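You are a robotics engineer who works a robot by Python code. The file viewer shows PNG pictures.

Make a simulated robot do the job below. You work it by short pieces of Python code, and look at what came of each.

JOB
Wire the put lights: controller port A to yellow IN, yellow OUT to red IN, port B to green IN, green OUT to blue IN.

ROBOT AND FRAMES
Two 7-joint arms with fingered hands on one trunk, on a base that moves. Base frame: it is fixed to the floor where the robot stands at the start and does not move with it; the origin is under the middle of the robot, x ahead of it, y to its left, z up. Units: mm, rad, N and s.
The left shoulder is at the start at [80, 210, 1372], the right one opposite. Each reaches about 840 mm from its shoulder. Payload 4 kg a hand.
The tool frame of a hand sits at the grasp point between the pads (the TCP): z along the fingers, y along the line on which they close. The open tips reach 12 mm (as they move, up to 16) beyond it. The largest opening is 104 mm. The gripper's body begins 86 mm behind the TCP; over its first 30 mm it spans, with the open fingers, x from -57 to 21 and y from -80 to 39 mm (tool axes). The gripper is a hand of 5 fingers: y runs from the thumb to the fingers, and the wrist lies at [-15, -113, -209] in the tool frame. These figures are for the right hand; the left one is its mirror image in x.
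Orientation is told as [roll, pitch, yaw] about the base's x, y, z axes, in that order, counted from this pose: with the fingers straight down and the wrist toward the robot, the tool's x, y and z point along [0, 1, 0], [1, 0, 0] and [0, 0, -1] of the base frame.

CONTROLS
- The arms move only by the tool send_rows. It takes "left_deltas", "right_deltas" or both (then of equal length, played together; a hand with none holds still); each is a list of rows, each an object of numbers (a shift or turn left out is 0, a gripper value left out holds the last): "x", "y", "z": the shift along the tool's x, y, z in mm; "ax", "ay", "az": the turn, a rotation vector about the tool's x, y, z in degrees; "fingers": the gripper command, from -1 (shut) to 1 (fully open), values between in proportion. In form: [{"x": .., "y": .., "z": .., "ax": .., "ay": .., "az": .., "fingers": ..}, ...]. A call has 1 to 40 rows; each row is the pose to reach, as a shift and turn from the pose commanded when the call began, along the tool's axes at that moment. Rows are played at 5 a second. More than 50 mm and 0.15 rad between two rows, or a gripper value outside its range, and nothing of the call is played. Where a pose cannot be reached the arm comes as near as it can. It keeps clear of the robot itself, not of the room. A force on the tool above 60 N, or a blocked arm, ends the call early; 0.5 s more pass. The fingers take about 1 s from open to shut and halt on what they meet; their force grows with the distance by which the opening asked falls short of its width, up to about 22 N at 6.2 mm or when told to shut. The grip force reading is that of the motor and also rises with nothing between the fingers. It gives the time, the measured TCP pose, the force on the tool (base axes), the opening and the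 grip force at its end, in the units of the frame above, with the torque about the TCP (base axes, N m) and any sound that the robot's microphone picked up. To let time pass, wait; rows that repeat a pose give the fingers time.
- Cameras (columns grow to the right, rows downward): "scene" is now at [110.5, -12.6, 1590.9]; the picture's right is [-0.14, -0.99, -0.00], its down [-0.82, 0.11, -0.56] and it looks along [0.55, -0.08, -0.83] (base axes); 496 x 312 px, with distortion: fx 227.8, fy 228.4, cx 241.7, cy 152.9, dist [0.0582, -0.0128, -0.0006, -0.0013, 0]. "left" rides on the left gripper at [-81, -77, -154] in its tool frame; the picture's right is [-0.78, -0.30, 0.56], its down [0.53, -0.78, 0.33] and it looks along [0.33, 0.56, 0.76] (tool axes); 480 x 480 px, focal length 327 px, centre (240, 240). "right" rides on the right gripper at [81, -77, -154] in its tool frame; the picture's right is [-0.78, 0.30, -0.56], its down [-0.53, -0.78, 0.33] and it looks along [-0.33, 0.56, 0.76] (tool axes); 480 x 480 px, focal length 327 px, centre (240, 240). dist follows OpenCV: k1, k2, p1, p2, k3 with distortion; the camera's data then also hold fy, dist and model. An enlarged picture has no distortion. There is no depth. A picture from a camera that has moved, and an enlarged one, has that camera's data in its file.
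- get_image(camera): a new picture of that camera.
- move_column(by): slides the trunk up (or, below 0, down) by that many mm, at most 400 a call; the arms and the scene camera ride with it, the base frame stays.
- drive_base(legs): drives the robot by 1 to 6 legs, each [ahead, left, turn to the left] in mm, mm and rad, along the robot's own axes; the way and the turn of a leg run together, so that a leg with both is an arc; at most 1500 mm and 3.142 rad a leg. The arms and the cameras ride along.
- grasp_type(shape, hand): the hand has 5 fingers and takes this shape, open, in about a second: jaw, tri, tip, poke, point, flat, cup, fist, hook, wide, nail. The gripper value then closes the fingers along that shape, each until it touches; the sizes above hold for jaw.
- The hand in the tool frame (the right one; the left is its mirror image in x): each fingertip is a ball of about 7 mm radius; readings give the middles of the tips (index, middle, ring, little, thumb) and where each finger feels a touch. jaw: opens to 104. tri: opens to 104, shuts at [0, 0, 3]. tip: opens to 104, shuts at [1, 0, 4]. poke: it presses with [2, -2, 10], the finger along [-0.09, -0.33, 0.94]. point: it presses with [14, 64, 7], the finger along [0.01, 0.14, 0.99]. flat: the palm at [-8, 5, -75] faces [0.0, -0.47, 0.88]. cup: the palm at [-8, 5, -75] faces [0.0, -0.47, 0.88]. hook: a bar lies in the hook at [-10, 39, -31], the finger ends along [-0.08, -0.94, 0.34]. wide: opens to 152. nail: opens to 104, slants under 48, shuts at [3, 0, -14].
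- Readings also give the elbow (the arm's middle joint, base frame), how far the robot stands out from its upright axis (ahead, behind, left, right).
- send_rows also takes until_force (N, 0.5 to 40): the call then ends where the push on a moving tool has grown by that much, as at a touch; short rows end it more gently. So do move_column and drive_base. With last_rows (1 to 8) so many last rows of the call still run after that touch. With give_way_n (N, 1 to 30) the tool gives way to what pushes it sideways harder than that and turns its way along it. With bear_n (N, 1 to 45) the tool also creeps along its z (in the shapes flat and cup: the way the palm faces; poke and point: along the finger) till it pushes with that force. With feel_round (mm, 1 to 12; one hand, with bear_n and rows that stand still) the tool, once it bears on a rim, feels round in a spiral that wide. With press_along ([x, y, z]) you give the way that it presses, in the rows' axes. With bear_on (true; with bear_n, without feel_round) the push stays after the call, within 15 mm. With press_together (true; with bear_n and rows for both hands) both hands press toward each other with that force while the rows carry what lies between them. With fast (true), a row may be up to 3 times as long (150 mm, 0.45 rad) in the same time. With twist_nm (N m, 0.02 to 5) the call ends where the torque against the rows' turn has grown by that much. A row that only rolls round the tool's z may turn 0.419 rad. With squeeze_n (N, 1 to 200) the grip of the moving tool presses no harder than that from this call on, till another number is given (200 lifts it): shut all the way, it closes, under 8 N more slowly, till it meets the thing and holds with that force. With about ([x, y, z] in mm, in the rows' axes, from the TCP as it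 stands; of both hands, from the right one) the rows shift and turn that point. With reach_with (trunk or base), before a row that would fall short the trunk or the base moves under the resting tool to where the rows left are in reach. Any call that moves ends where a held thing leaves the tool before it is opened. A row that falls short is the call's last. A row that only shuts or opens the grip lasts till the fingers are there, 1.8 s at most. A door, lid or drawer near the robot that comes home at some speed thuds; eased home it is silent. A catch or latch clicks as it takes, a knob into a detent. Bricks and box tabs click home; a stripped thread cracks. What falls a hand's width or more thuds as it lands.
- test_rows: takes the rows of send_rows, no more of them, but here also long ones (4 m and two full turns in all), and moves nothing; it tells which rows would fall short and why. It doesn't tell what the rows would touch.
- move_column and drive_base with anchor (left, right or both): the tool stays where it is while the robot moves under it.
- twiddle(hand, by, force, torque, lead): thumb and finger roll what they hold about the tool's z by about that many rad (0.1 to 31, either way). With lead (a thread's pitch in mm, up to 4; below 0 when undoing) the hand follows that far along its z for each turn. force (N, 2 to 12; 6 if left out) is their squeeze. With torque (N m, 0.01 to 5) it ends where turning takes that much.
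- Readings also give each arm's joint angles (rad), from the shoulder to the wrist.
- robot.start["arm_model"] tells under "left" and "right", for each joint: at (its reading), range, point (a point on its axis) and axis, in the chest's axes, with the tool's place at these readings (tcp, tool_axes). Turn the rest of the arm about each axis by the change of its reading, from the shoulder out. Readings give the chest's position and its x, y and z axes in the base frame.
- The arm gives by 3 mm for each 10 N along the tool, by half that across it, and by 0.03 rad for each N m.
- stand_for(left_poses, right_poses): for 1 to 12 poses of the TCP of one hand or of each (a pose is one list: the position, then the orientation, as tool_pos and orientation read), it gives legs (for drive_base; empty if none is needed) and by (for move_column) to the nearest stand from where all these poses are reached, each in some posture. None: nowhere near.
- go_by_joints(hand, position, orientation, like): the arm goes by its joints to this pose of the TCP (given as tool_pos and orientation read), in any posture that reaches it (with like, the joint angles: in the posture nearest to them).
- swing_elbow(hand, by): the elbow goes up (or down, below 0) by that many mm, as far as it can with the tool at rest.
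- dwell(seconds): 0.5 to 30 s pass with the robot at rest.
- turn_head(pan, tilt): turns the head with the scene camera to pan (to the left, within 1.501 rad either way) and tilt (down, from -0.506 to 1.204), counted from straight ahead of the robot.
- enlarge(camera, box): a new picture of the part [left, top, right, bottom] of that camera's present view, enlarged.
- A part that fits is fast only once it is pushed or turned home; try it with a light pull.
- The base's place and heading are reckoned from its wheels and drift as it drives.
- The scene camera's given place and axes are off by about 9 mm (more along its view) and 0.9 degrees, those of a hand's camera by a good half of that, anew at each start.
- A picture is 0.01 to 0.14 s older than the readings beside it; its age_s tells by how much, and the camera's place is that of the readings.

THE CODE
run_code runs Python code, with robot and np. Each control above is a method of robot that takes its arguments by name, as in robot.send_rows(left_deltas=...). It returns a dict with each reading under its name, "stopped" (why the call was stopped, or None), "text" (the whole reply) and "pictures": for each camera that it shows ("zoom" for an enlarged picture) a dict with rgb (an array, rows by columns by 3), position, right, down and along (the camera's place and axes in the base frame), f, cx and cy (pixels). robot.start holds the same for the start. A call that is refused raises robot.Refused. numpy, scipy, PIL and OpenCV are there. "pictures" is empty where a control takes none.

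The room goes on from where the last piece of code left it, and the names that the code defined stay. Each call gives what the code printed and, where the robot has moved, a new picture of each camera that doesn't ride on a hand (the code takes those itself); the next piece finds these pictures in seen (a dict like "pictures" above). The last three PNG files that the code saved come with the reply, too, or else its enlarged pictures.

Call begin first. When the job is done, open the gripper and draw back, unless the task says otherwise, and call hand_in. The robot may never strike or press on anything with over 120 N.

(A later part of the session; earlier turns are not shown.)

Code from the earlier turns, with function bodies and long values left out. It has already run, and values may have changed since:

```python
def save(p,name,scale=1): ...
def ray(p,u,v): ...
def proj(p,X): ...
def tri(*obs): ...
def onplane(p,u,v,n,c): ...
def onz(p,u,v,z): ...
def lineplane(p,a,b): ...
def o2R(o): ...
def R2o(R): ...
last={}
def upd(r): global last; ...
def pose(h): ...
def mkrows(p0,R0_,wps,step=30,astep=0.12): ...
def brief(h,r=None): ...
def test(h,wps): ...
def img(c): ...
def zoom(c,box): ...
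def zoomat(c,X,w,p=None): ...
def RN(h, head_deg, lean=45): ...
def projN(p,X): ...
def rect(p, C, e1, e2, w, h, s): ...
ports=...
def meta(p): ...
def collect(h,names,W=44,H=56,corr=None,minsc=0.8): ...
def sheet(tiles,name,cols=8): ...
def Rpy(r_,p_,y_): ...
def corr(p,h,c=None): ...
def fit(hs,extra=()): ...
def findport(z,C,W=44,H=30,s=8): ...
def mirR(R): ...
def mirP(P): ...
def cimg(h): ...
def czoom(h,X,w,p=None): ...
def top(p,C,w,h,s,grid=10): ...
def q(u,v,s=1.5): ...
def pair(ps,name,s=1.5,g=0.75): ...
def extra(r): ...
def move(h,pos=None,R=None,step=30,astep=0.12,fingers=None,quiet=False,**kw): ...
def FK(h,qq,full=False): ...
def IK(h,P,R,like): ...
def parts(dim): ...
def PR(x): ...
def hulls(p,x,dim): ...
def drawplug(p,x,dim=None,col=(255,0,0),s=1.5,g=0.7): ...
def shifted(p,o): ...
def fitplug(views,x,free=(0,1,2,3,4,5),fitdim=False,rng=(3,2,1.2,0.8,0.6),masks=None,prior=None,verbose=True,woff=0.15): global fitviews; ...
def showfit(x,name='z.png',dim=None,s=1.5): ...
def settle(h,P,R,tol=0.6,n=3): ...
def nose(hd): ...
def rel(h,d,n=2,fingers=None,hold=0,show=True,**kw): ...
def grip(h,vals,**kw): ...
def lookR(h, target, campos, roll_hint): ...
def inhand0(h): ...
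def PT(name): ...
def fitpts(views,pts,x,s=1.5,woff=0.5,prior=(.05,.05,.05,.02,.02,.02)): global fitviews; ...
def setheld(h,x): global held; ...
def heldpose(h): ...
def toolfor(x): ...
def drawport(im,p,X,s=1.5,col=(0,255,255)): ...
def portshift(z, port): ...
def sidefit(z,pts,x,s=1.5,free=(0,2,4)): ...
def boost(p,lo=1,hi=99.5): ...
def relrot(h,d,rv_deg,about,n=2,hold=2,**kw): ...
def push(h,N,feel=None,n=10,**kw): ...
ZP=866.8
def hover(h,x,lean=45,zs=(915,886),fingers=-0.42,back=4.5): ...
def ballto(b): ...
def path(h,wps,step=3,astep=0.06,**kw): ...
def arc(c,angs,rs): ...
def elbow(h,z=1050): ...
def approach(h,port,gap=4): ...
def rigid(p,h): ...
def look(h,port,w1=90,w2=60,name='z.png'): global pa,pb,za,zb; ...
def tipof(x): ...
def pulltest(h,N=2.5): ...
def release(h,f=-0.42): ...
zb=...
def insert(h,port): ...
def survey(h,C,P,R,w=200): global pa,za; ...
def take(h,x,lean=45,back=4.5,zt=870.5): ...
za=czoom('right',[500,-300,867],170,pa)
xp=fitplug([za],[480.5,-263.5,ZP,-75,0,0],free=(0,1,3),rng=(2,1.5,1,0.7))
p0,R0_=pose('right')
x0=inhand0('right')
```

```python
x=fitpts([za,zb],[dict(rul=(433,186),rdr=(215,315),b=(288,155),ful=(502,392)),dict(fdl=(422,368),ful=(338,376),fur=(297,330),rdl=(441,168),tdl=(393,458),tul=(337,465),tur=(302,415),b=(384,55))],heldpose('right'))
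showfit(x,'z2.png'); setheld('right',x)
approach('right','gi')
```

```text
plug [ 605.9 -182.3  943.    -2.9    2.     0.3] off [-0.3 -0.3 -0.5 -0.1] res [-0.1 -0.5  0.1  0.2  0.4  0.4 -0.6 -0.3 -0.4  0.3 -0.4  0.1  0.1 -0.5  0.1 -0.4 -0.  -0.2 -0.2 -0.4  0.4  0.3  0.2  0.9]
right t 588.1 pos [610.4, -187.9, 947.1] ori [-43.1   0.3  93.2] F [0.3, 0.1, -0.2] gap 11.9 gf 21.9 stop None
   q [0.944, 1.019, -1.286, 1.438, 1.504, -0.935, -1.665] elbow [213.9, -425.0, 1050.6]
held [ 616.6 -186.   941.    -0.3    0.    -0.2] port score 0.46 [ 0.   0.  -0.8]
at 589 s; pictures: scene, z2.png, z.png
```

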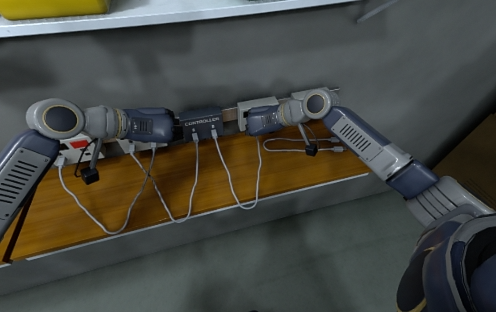

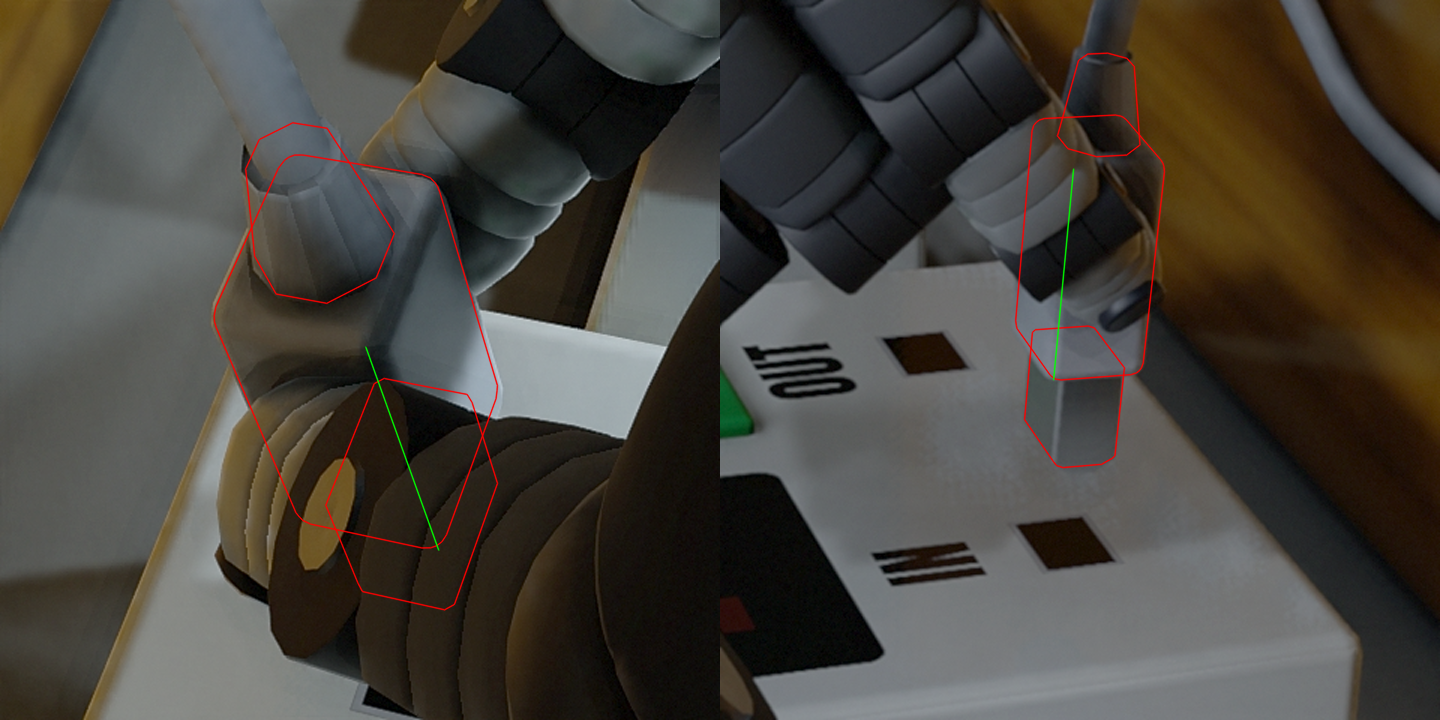

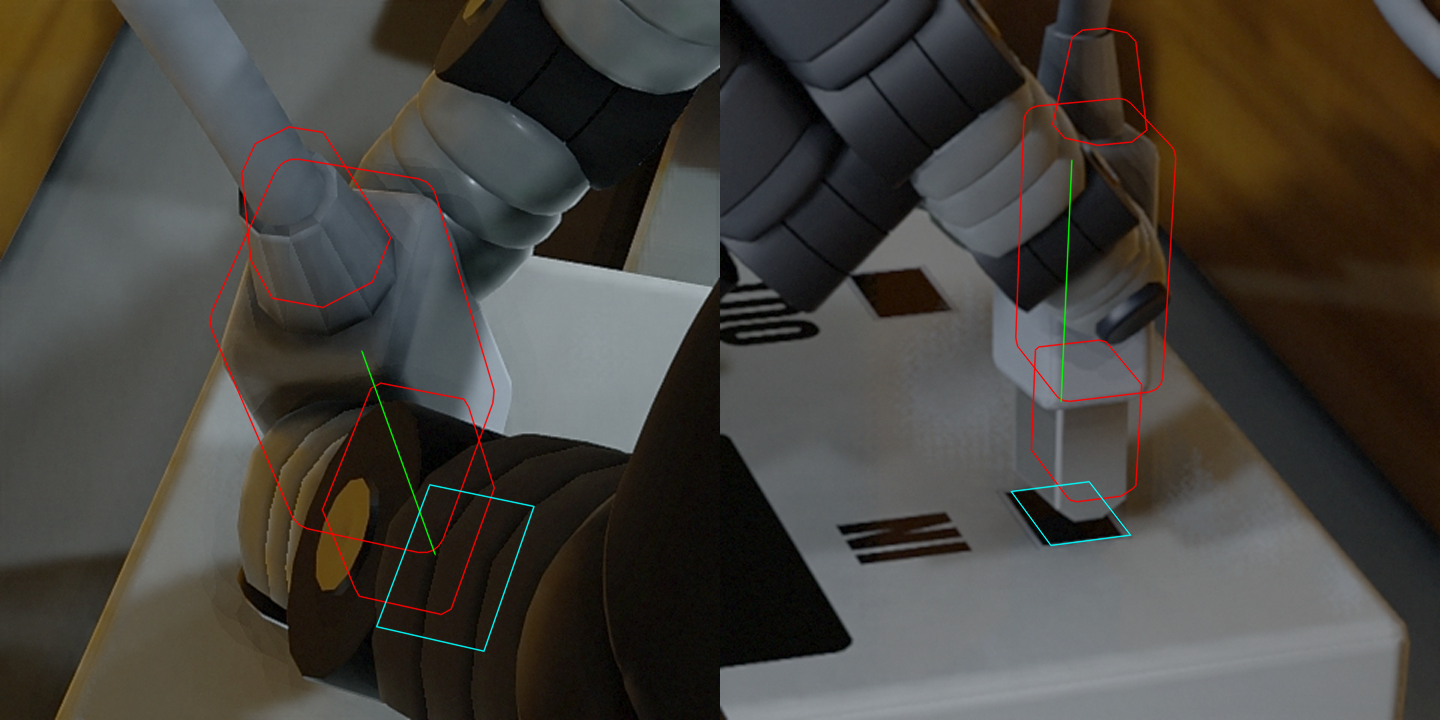

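```python
zs=dict(zb); zs['position']=zb['position']+[0,0.1,-0.8]
x=fitpts([za,zs],[dict(rul=(425,200),rdr=(224,355),b=(288,197),ful=(511,388)),dict(fdl=(428,390),ful=(333,405),fur=(275,360),rdl=(438,150),tdl=(406,502),tul=(340,511),tur=(297,470),b=(358,33))],heldpose('right'))
showfit(x); setheld('right',x); t=tipof(x); d=ports['gi']-t; print('tip',t,'d',d); print(last['right_fingertips'],last.get('right_touch'))
```

```text
plug [ 617.2 -186.1  942.1    4.6    0.9   -3.9] off [ 0.1 -0.2 -0.1 -0.1] res [ 0.2 -0.2  0.1  0.2  0.1  0.2 -0.5 -0.5 -0.2  0.3 -0.1  0.   0.6  0.1 -0.2 -0.2 -0.3 -0.4 -0.1 -0.4  0.  -0.1  0.5  0.8]
tip [ 643.4 -184.   942.5] d [ 3.2 -1.6  0. ]
[[0.8, 11.8, 3.1], [-8.6, -2.0, -59.4], [-25.1, -4.0, -66.4], [-37.2, -4.9, -70.3], [-1.1, -11.2, 2.1]] [[0.0, 9.2, 2.7], None, None, None, [-0.1, -6.1, 2.0]]
at 589 s; pictures: z.png
```

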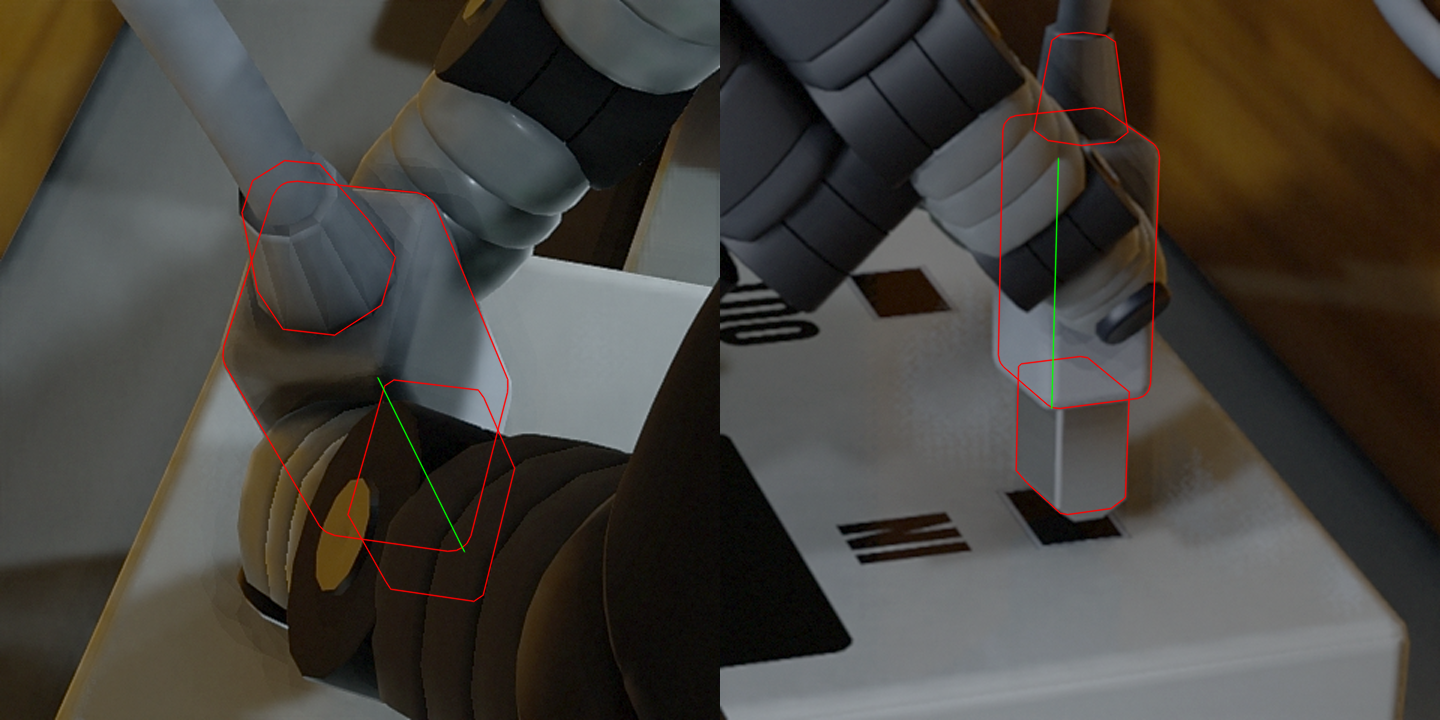

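```python
relrot('right',[-0.5,-1.6,0.1],[3.2,0.5,-3.8],t)
look('right','gi')
```

```text
right t 589.7 pos [610.3, -187.8, 947.1] ori [-42.7  -3.2  89. ] F [0.3, 0.5, 0.0] gap 11.9 gf 22.1 stop None
   q [0.967, 0.983, -1.285, 1.466, 1.473, -0.892, -1.588] elbow [204.6, -424.2, 1041.4]
   mean [0.13, -0.21, 0.06]
held [ 616.9 -186.   941.9    1.     0.7   -0.3] port score 0.79 [ 0.   0.  -0.8]
at 590 s; pictures: scene, z.png
```

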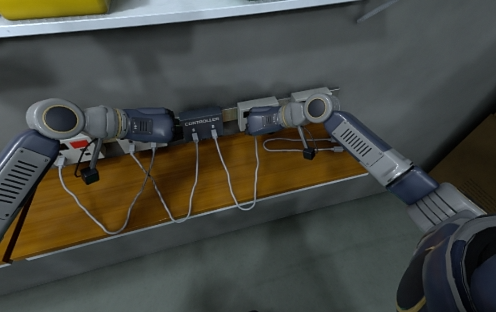

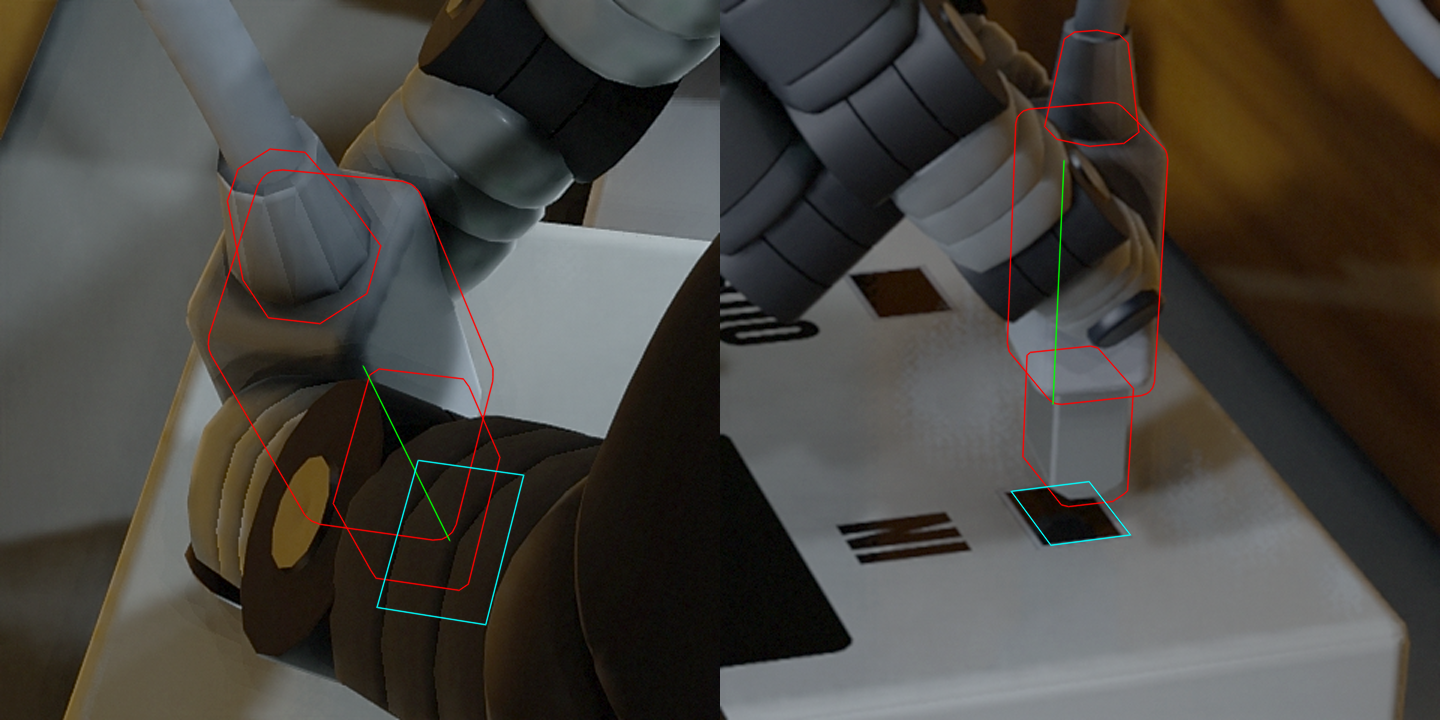

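```python
xh=heldpose('right')
relrot('right',[0,0.6,0],[-1.8,0,2.2],xh[:3],hold=1)
ok=insert('right','gi')
```

```text
right t 591.2 pos [609.9, -186.7, 947.1] ori [-42.6  -1.2  91.3] F [0.5, 0.1, -0.3] gap 11.3 gf 22.2 stop None
   q [0.951, 1.002, -1.281, 1.445, 1.492, -0.923, -1.632] elbow [212.5, -424.4, 1045.5]
   mean None
right t 593.2 pos [617.4, -187.3, 947.8] ori [-42.6  -1.2  91.3] F [-4.1, 0.1, 1.0] gap 11.3 gf 22.4 stop None
   q [0.925, 1.012, -1.265, 1.412, 1.503, -0.925, -1.644] elbow [215.5, -419.8, 1048.8]
['the right tool went since the first touch: [4.9, -0.1, 0.2]', 'stopped in row 10 (right hand): it sank and bears again, or is held from two sides; the commanded pose is now the measured one']
right t 597.0 pos [623.3, -187.8, 949.7] ori [-41.4  -1.4  91.8] F [-4.5, 0.7, 0.6] gap 12.6 gf 21.9 stop stopped in row 10 (right hand): it sank and bears again, or is held from two sides; the commanded pose is now the measured one
   q [0.892, 1.026, -1.241, 1.365, 1.527, -0.951, -1.658] elbow [225.9, -418.7, 1055.0]
   tips [0.8, 11.8, 3.1] [0.4, -11.2, 2.4] touch [[1.7, 8.3, 2.5], None, None, None, [0.1, -6.4, 2.0]] mean [-5.36, 0.43, -0.04]
depth 9.359601398658697
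right t 597.9 pos [623.2, -187.3, 949.5] ori [-42.7  -1.1  91.3] F [-3.1, -1.1, -0.7] gap 12.6 gf 22.4 stop None
   q [0.902, 1.014, -1.248, 1.386, 1.501, -0.929, -1.653] elbow [221.0, -417.4, 1049.4]
   mean None
['heard: snap']
right t 601.0 pos [628.6, -187.1, 947.8] ori [-42.4  -1.1  91.7] F [-15.2, -2.2, 1.8] gap 13.1 gf 21.7 stop None
   q [0.871, 1.025, -1.232, 1.344, 1.515, -0.935, -1.672] elbow [227.3, -417.2, 1051.9]
   tips [1.1, 11.2, 2.9] [1.8, -11.9, 1.2] touch [[0.5, 7.7, 3.4], None, None, None, [2.3, -7.5, 3.0]] mean [-12.75, -0.91, 0.47]
held [ 635.1 -185.3  942.6    3.6    0.3   -2.4] port score 0.30 [ 0.  -8.4  1.1]
snap True
at 602 s; pictures: scene, z.png
```

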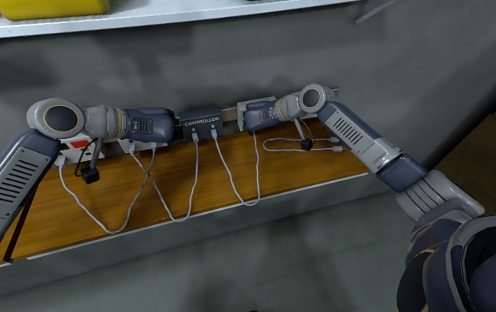

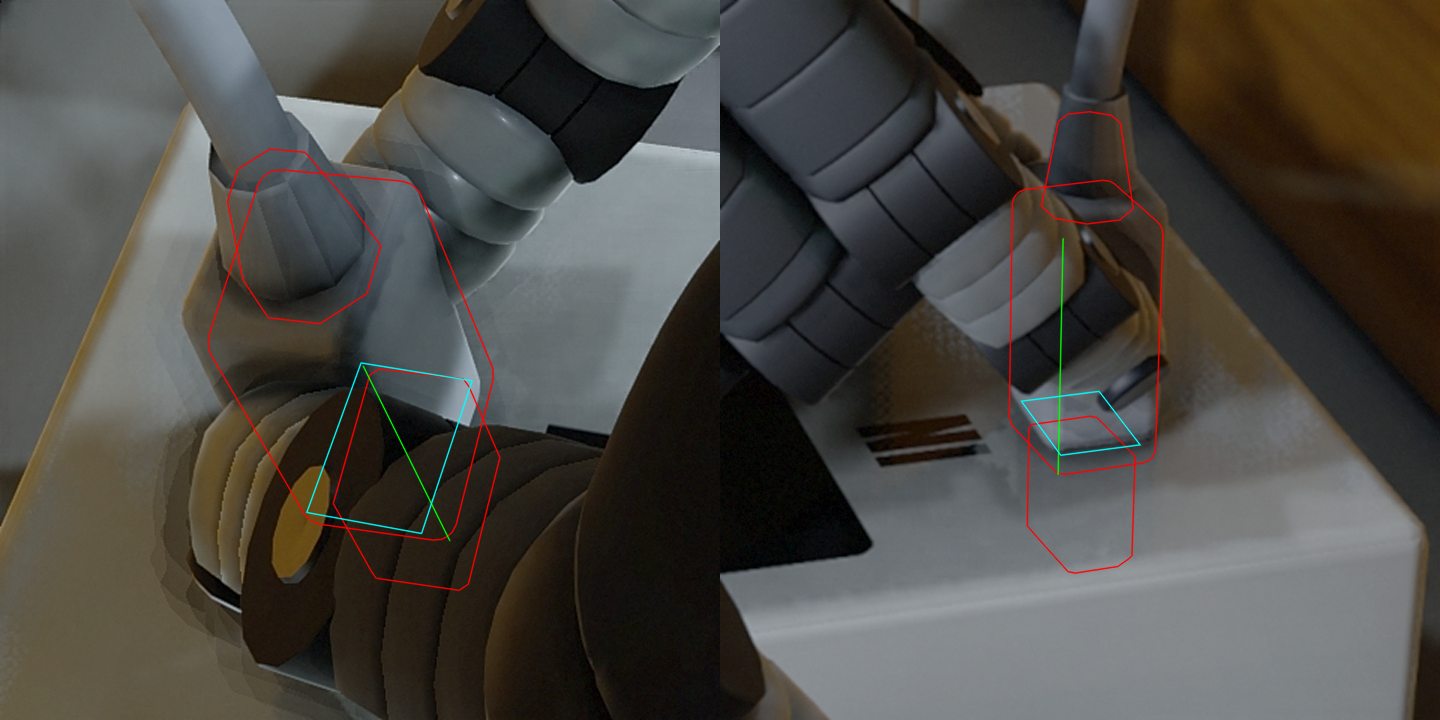

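```python
if pulltest('right'):
    release('right',-0.45)
    move('right',[570,-290,1010],RN('right',-30,25),quiet=True)
    survey('right',[545,-455,867],[555,-510,965],Rpy(0,0,10))
```

```text
back 3.0 x 628.3 F -10.4
  back 6.0 x 627.1 F -5.7
  back 8.9 x 627.3 F -0.9
  back 10.1 x 627.1 F 1.9
  back 10.8 x 626.8 F 3.5
holds [1.21, -1.64, -0.93] [ 627.2 -186.8  949. ]
right t 609.3 pos [627.0, -186.4, 949.3] ori [-42.8  -1.1  91.3] F [-0.1, 0.8, -0.2] gap 29.6 gf 0.1 stop None
   q [0.89, 1.012, -1.236, 1.375, 1.497, -0.93, -1.658] elbow [224.5, -419.1, 1050.0]
   tips [-0.3, 22.0, 3.5] [0.4, -22.3, 2.3] touch None mean [0.03, -0.21, -0.18]
right t 614.9 pos [557.8, -508.3, 965.3] ori [ 0.  -0.1 10.4] F [-1.2, -0.6, 0.1] gap 29.7 gf 0.2 stop None
   q [1.216, 1.227, -1.108, 1.073, 1.33, -1.199, -0.489] elbow [157.7, -480.0, 1103.6]
at 615 s; pictures: scene, t.png, z.png
```

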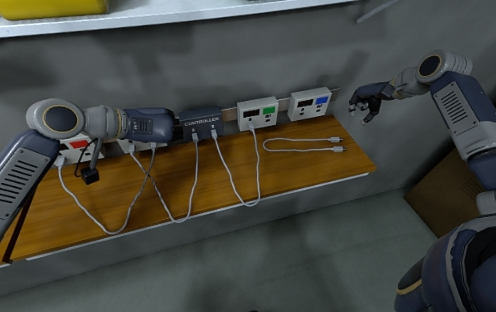

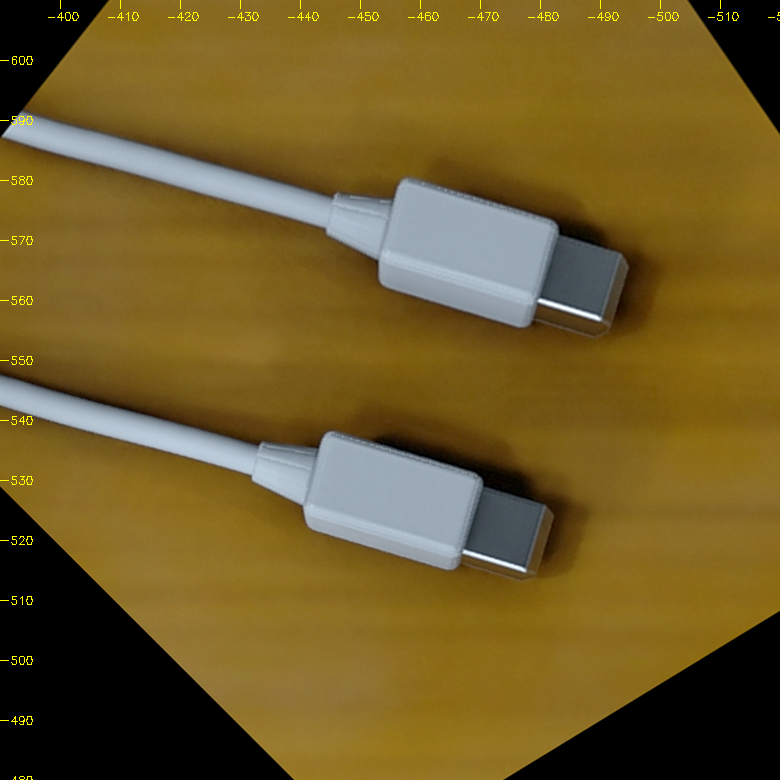

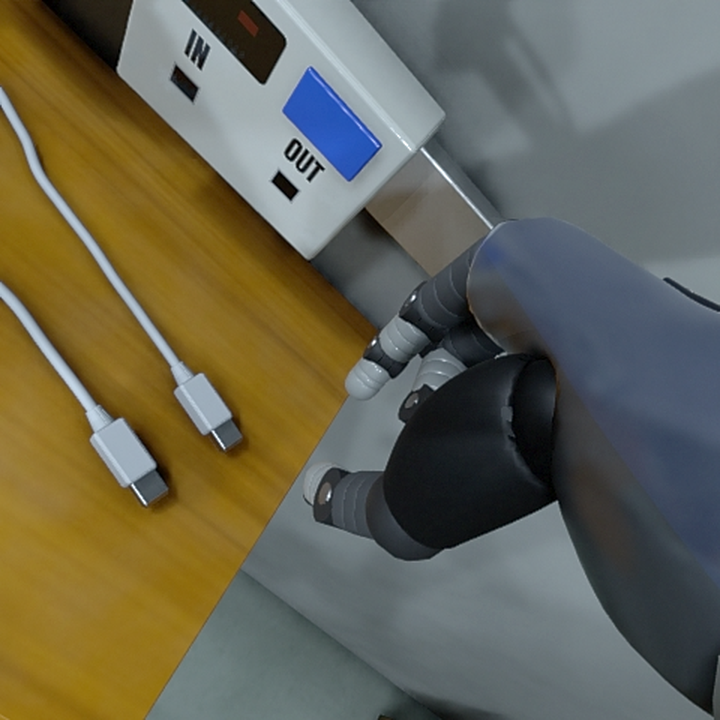

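```python
xp=fitplug([za],[570,-468,ZP,-105.5,0,0],free=(0,1,3),rng=(2,1.5,1,0.7)); xN=fitplug([za],[528,-456,ZP,-105.5,0,0],free=(0,1,3),rng=(2,1.5,1,0.7))
Rg=RN('right',xp[3]+2,45); G=np.array([xp[0],xp[1],0])-4.5*nose(xp[3])
move('right',G+[-35,0,925],Rg,fingers=-0.45,quiet=True)
r=move('right',G+[0,0,890],Rg,step=4,until_force=5); print(r.get('right_touch'))
move('left',[578,-20,1025],RN('left',-20,45),quiet=True)
pa=cimg('right'); za=czoom('right',xp[:3],130,pa); pb=cimg('left'); zb=czoom('left',[600,-430,930],130,pb)
x2=fitplug([za],xp,free=(0,1,3),prior=[.15,.15,.1,.1,.1,.1])
pair([pa,drawplug(za,x2,s=1,g=1),zb],'z.png',1.1)
```

```text
plug [ 569.6 -468.8  866.8 -106.7    0.     0. ] n 94 med 0.12 off [0. 0.] 
plug [ 527.9 -454.6  866.8 -106.6    0.     0. ] n 96 med 0.08 off [0. 0.] 
right t 620.4 pos [571.3, -464.4, 889.5] ori [-45.    0.1 -14.3] F [0.6, -0.1, 0.0] gap 29.7 gf 0.1 stop None
   q [0.93, 1.107, -1.581, 1.306, 0.14, -1.367, 0.559] elbow [227.9, -435.3, 1080.3]
None
plug [ 569.1 -467.1  866.8 -106.5    0.     0. ] n 71 med 0.13 off [0. 0.]
at 622 s; pictures: scene, z.png
```

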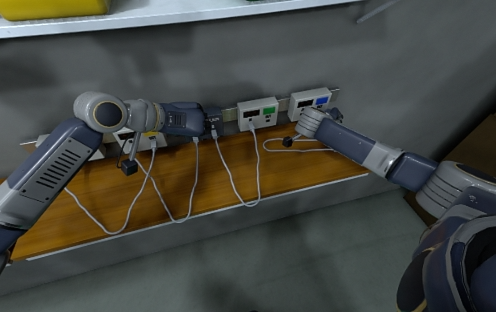

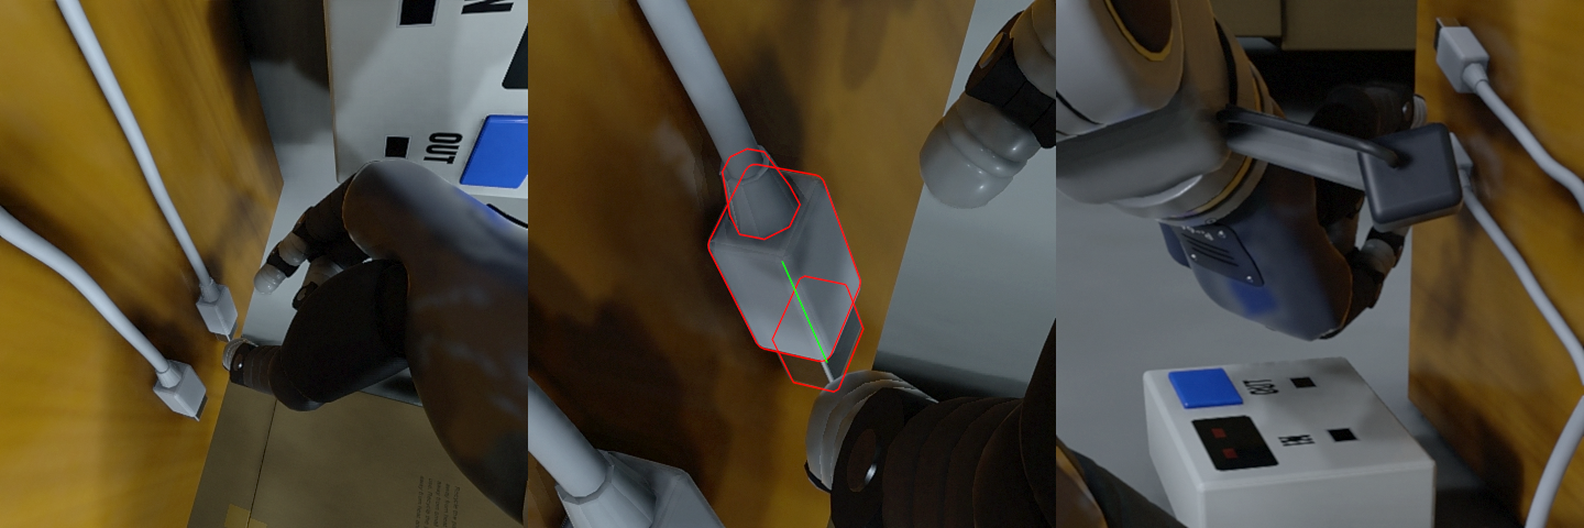

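```python
xq=xp.copy(); xq[3]+=1.5; xq[1]+=0.5
take('right',xq)
p0,R0_=pose('right')
move('right',p0+[-2,3,20],R0_,step=6,quiet=True)
move('right',[578,-420,910],RN('right',-80,45),step=7,astep=0.08)
z1=zoom('scene',[200,90,410,222])
move('right',[588,-345,932],RN('right',-50,45),step=7,astep=0.08); elbow('right',1030)
z2=zoom('scene',[200,90,410,222]); pair([z1,z2],'z.png',1.5)
pb=cimg('left'); pair([pb],'f.png')
```

```text
right t 622.5 pos [569.8, -464.7, 878.7] ori [-45.    0.2 -15.1] F [-1.3, 0.0, 0.7] gap 29.7 gf 0.2 stop None
   q [0.918, 1.103, -1.606, 1.278, 0.14, -1.358, 0.593] elbow [228.1, -433.2, 1076.5]
z [ 572.5 -464.7  870.2] [None, None, None, None, [2.8, -25.3, 11.8]]
  up [ 572.6 -464.5  870. ] [None, None, None, None, [3.4, -25.7, 12.8]]
  up [ 570.9 -462.5  871.4] None
right t 627.7 pos [570.9, -462.4, 871.6] ori [-44.9  -0.3 -15.2] F [0.3, 1.0, 0.1] gap 11.7 gf 21.8 stop None
   q [0.909, 1.089, -1.607, 1.258, 0.122, -1.344, 0.607] elbow [229.2, -431.8, 1075.9]
   tips [1.7, 11.7, 2.5] [0.2, -10.4, 1.7] touch [[-0.2, 7.8, 3.0], None, None, None, [0.0, -5.3, 2.7]] mean [0.03, -0.1, 0.29]
right t 630.7 pos [576.1, -420.8, 909.6] ori [-45.1   0.1   9.8] F [0.6, 2.0, -0.4] gap 12.6 gf 22.3 stop None
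   q [1.103, 1.154, -1.689, 1.562, 0.195, -1.114, 0.354] elbow [185.6, -463.3, 1095.2]
right t 633.6 pos [587.1, -345.2, 930.9] ori [-44.9  -0.1  40. ] F [0.6, -0.1, -0.5] gap 12.6 gf 21.7 stop None
   q [1.196, 1.293, -1.789, 1.7, 0.436, -0.707, 0.044] elbow [166.5, -486.1, 1134.9]
at 635 s; pictures: scene, z.png, f.png
```

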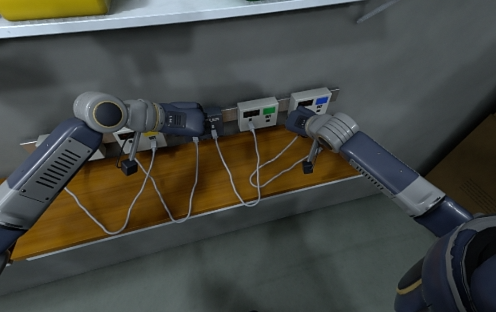

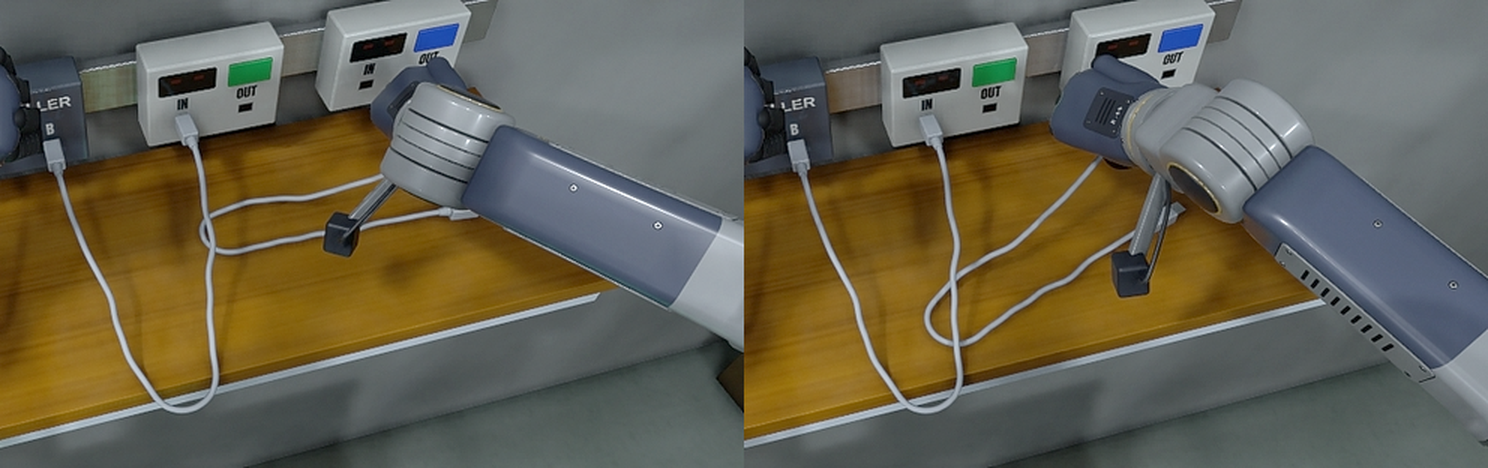

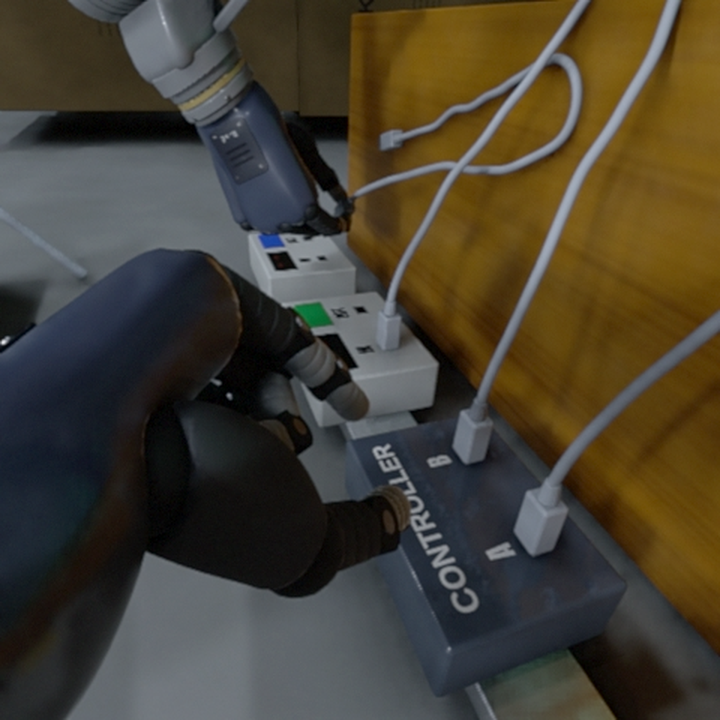

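```python
move('right',[592,-315,945],RN('right',-15,45),step=7,astep=0.08); elbow('right',1030)
z1=zoom('scene',[200,100,410,232])
move('right',[599,-246,947],RN('right',0,45),step=8,astep=0.08); elbow('right',1040)
z2=zoom('scene',[200,100,410,232]); pair([z1,z2],'z1.png',1.5)
x0=inhand0('right'); x0[2]-=2; setheld('right',x0)
look('right','go',w2=70)
```

```text
right t 636.8 pos [592.2, -312.8, 945.5] ori [-44.6  -0.2  75.3] F [0.4, 0.4, 0.0] gap 12.6 gf 22.3 stop None
   q [1.271, 1.185, -1.566, 1.525, 1.606, -0.653, -1.539] elbow [143.2, -479.1, 1101.4]
right t 640.0 pos [599.0, -246.0, 946.1] ori [-45.1  -0.1  90. ] F [-0.8, -0.4, -0.3] gap 12.3 gf 21.9 stop None
   q [1.082, 0.951, -1.232, 1.457, 1.513, -0.995, -1.78] elbow [174.1, -429.2, 1034.5]
held [ 603.4 -246.1  941.1    0.     0.1    0.1] port score 0.93 [ 0.  -0.7  1.1]
at 640 s; pictures: scene, z1.png, z.png
```

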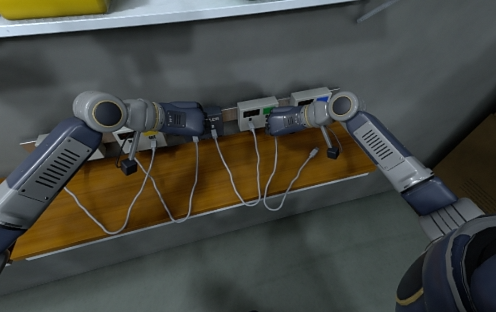

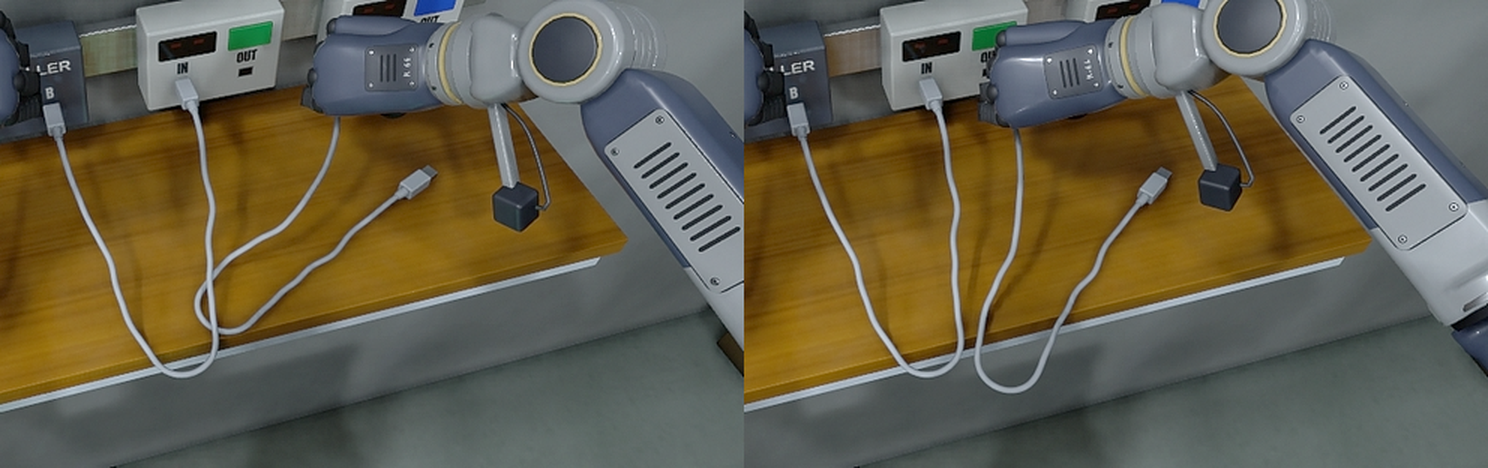

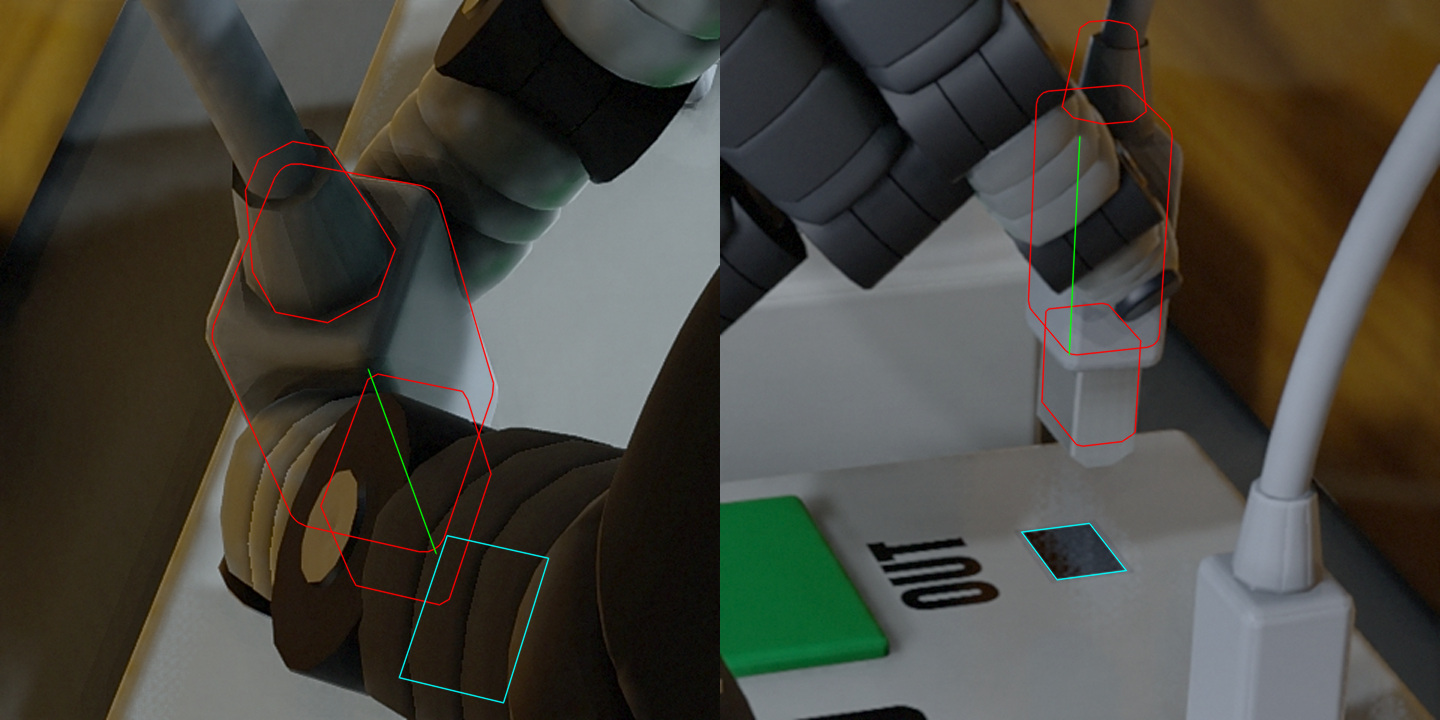

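```python
x=fitpts([za,zb],[dict(rul=(432,192),rdr=(210,326),b=(278,166),ful=(497,396)),dict(fdl=(438,358),ful=(352,367),fur=(308,325),rdl=(461,150),tdl=(413,448),tul=(354,457),tur=(319,412),b=(401,38))],heldpose('right'))
showfit(x,'z2.png'); setheld('right',x)
approach('right','go')
```

```text
plug [ 604.7 -245.1  940.7   -1.4    2.     0.1] off [ 0.1 -0.1 -0.1 -0.3] res [-0.4 -0.4  0.1  0.2  0.7  0.5 -0.3 -0.6 -0.1  0.3 -0.1  0.   0.5 -0.8 -0.1 -0.1 -0.3  0.1 -0.1 -0.4  0.2 -0.   0.2  1. ]
right t 642.4 pos [608.7, -247.0, 947.2] ori [-43.1  -0.2  91.3] F [0.2, 0.0, -0.4] gap 12.3 gf 21.8 stop None
   q [1.026, 0.99, -1.204, 1.381, 1.559, -1.033, -1.803] elbow [191.0, -432.0, 1041.4]
held [ 614.3 -245.9  941.7   -0.     0.1    0.2] port score 0.75 [ 0.  -0.7  1.1]
at 643 s; pictures: scene, z2.png, z.png
```

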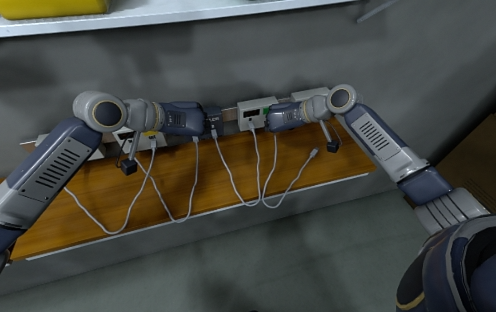

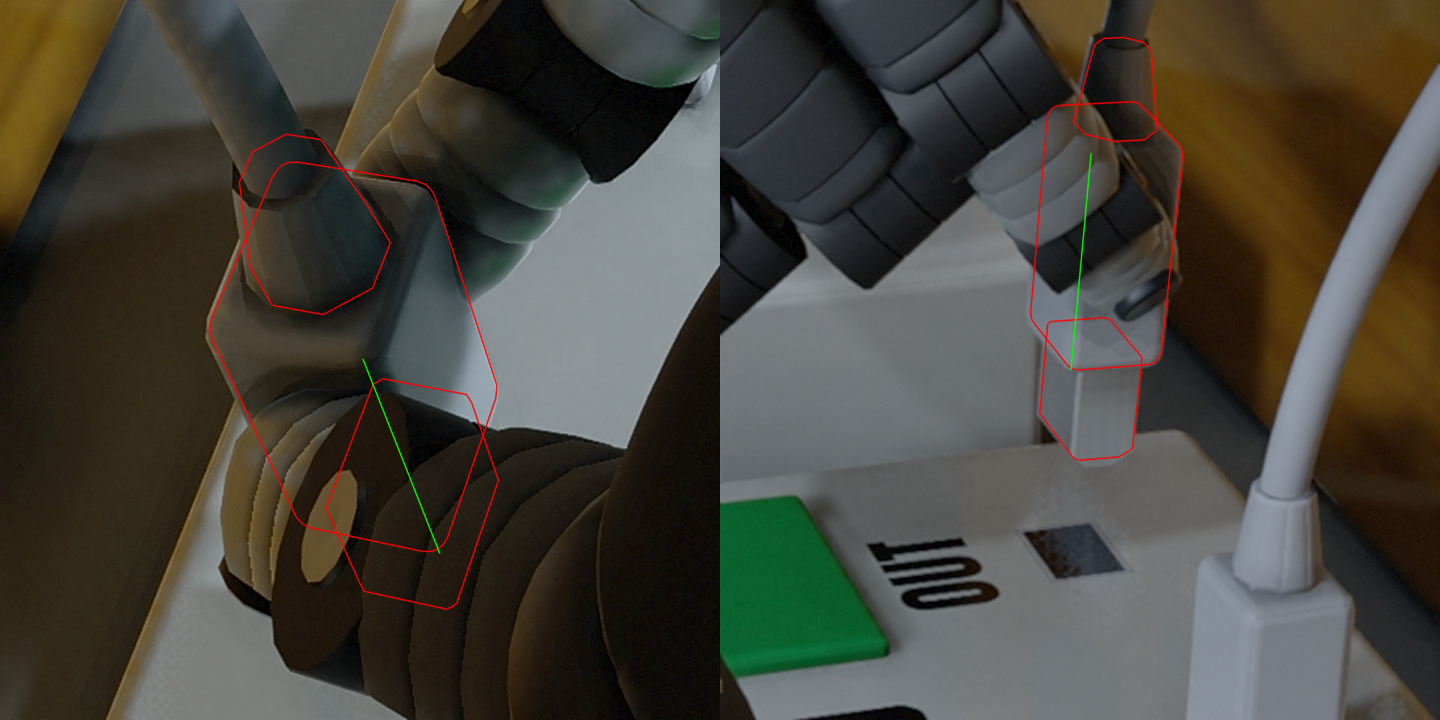

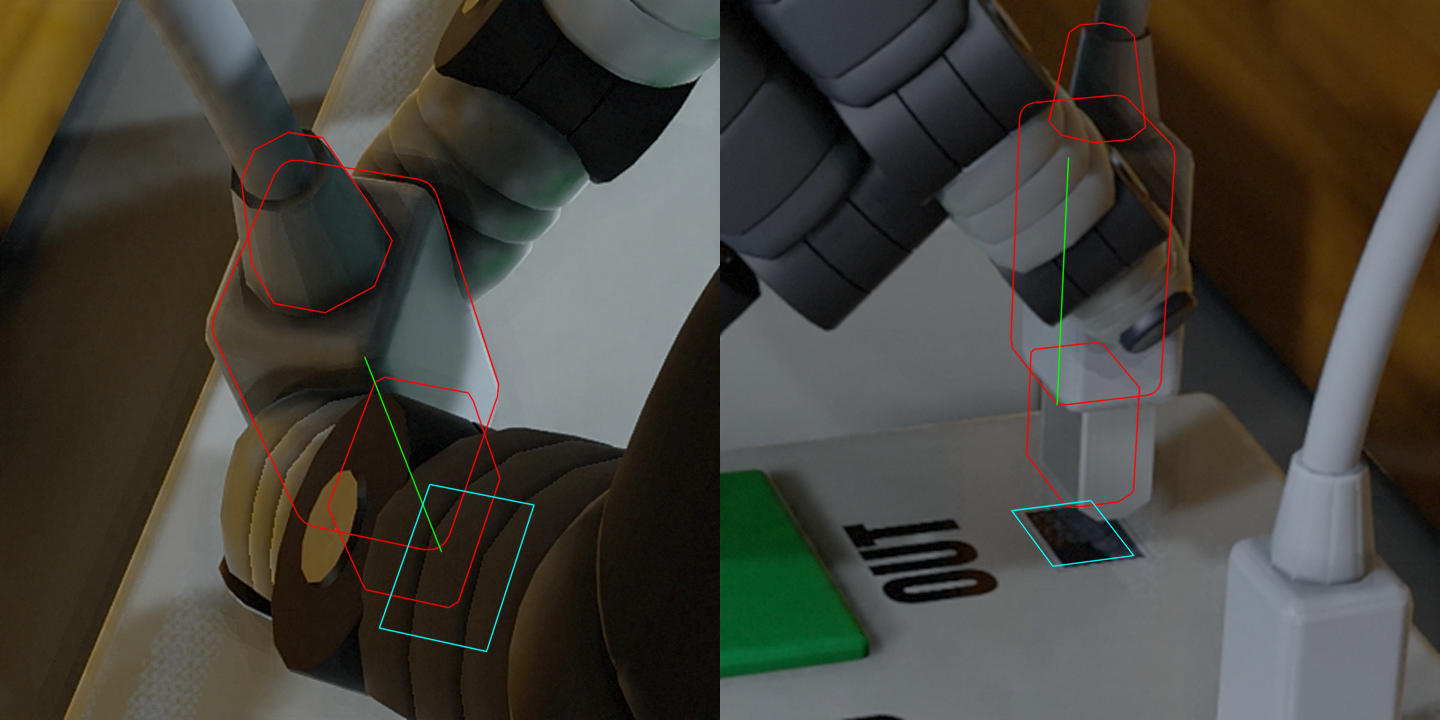

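```python
rel('right',[1,0,1.3],n=1,hold=1,show=False)
ok=insert('right','go')
```

```text
right t 645.7 pos [618.2, -247.7, 949.7] ori [-43.1  -0.3  91.3] F [-2.3, -0.8, 0.4] gap 12.4 gf 21.3 stop None
   q [1.0, 1.019, -1.21, 1.342, 1.587, -1.019, -1.81] elbow [200.8, -430.7, 1051.7]
['the right tool went since the first touch: [8.7, -0.2, -0.2]', 'heard: snap', 'stopped in row 10 (right hand): it sank and bears again, or is held from two sides; the commanded pose is now the measured one']
right t 649.4 pos [626.7, -246.7, 949.3] ori [-41.9   0.5  91.4] F [-5.1, -0.9, 0.1] gap 12.0 gf 22.1 stop stopped in row 10 (right hand): it sank and bears again, or is held from two sides; the commanded pose is now the measured one
   q [0.953, 1.045, -1.196, 1.292, 1.581, -1.031, -1.796] elbow [213.5, -429.6, 1053.6]
   tips [1.7, 11.7, 2.5] [0.6, -11.5, 1.1] touch [[1.1, 7.6, 2.3], None, None, None, [1.3, -7.7, 3.7]] mean [-6.5, -0.88, 0.21]
held [ 632.2 -245.7  943.6   -0.1   -1.1   -0.6] port score 0.20 [ 0.  -6.8  1.9]
snap True
at 650 s; pictures: scene, z.png
```

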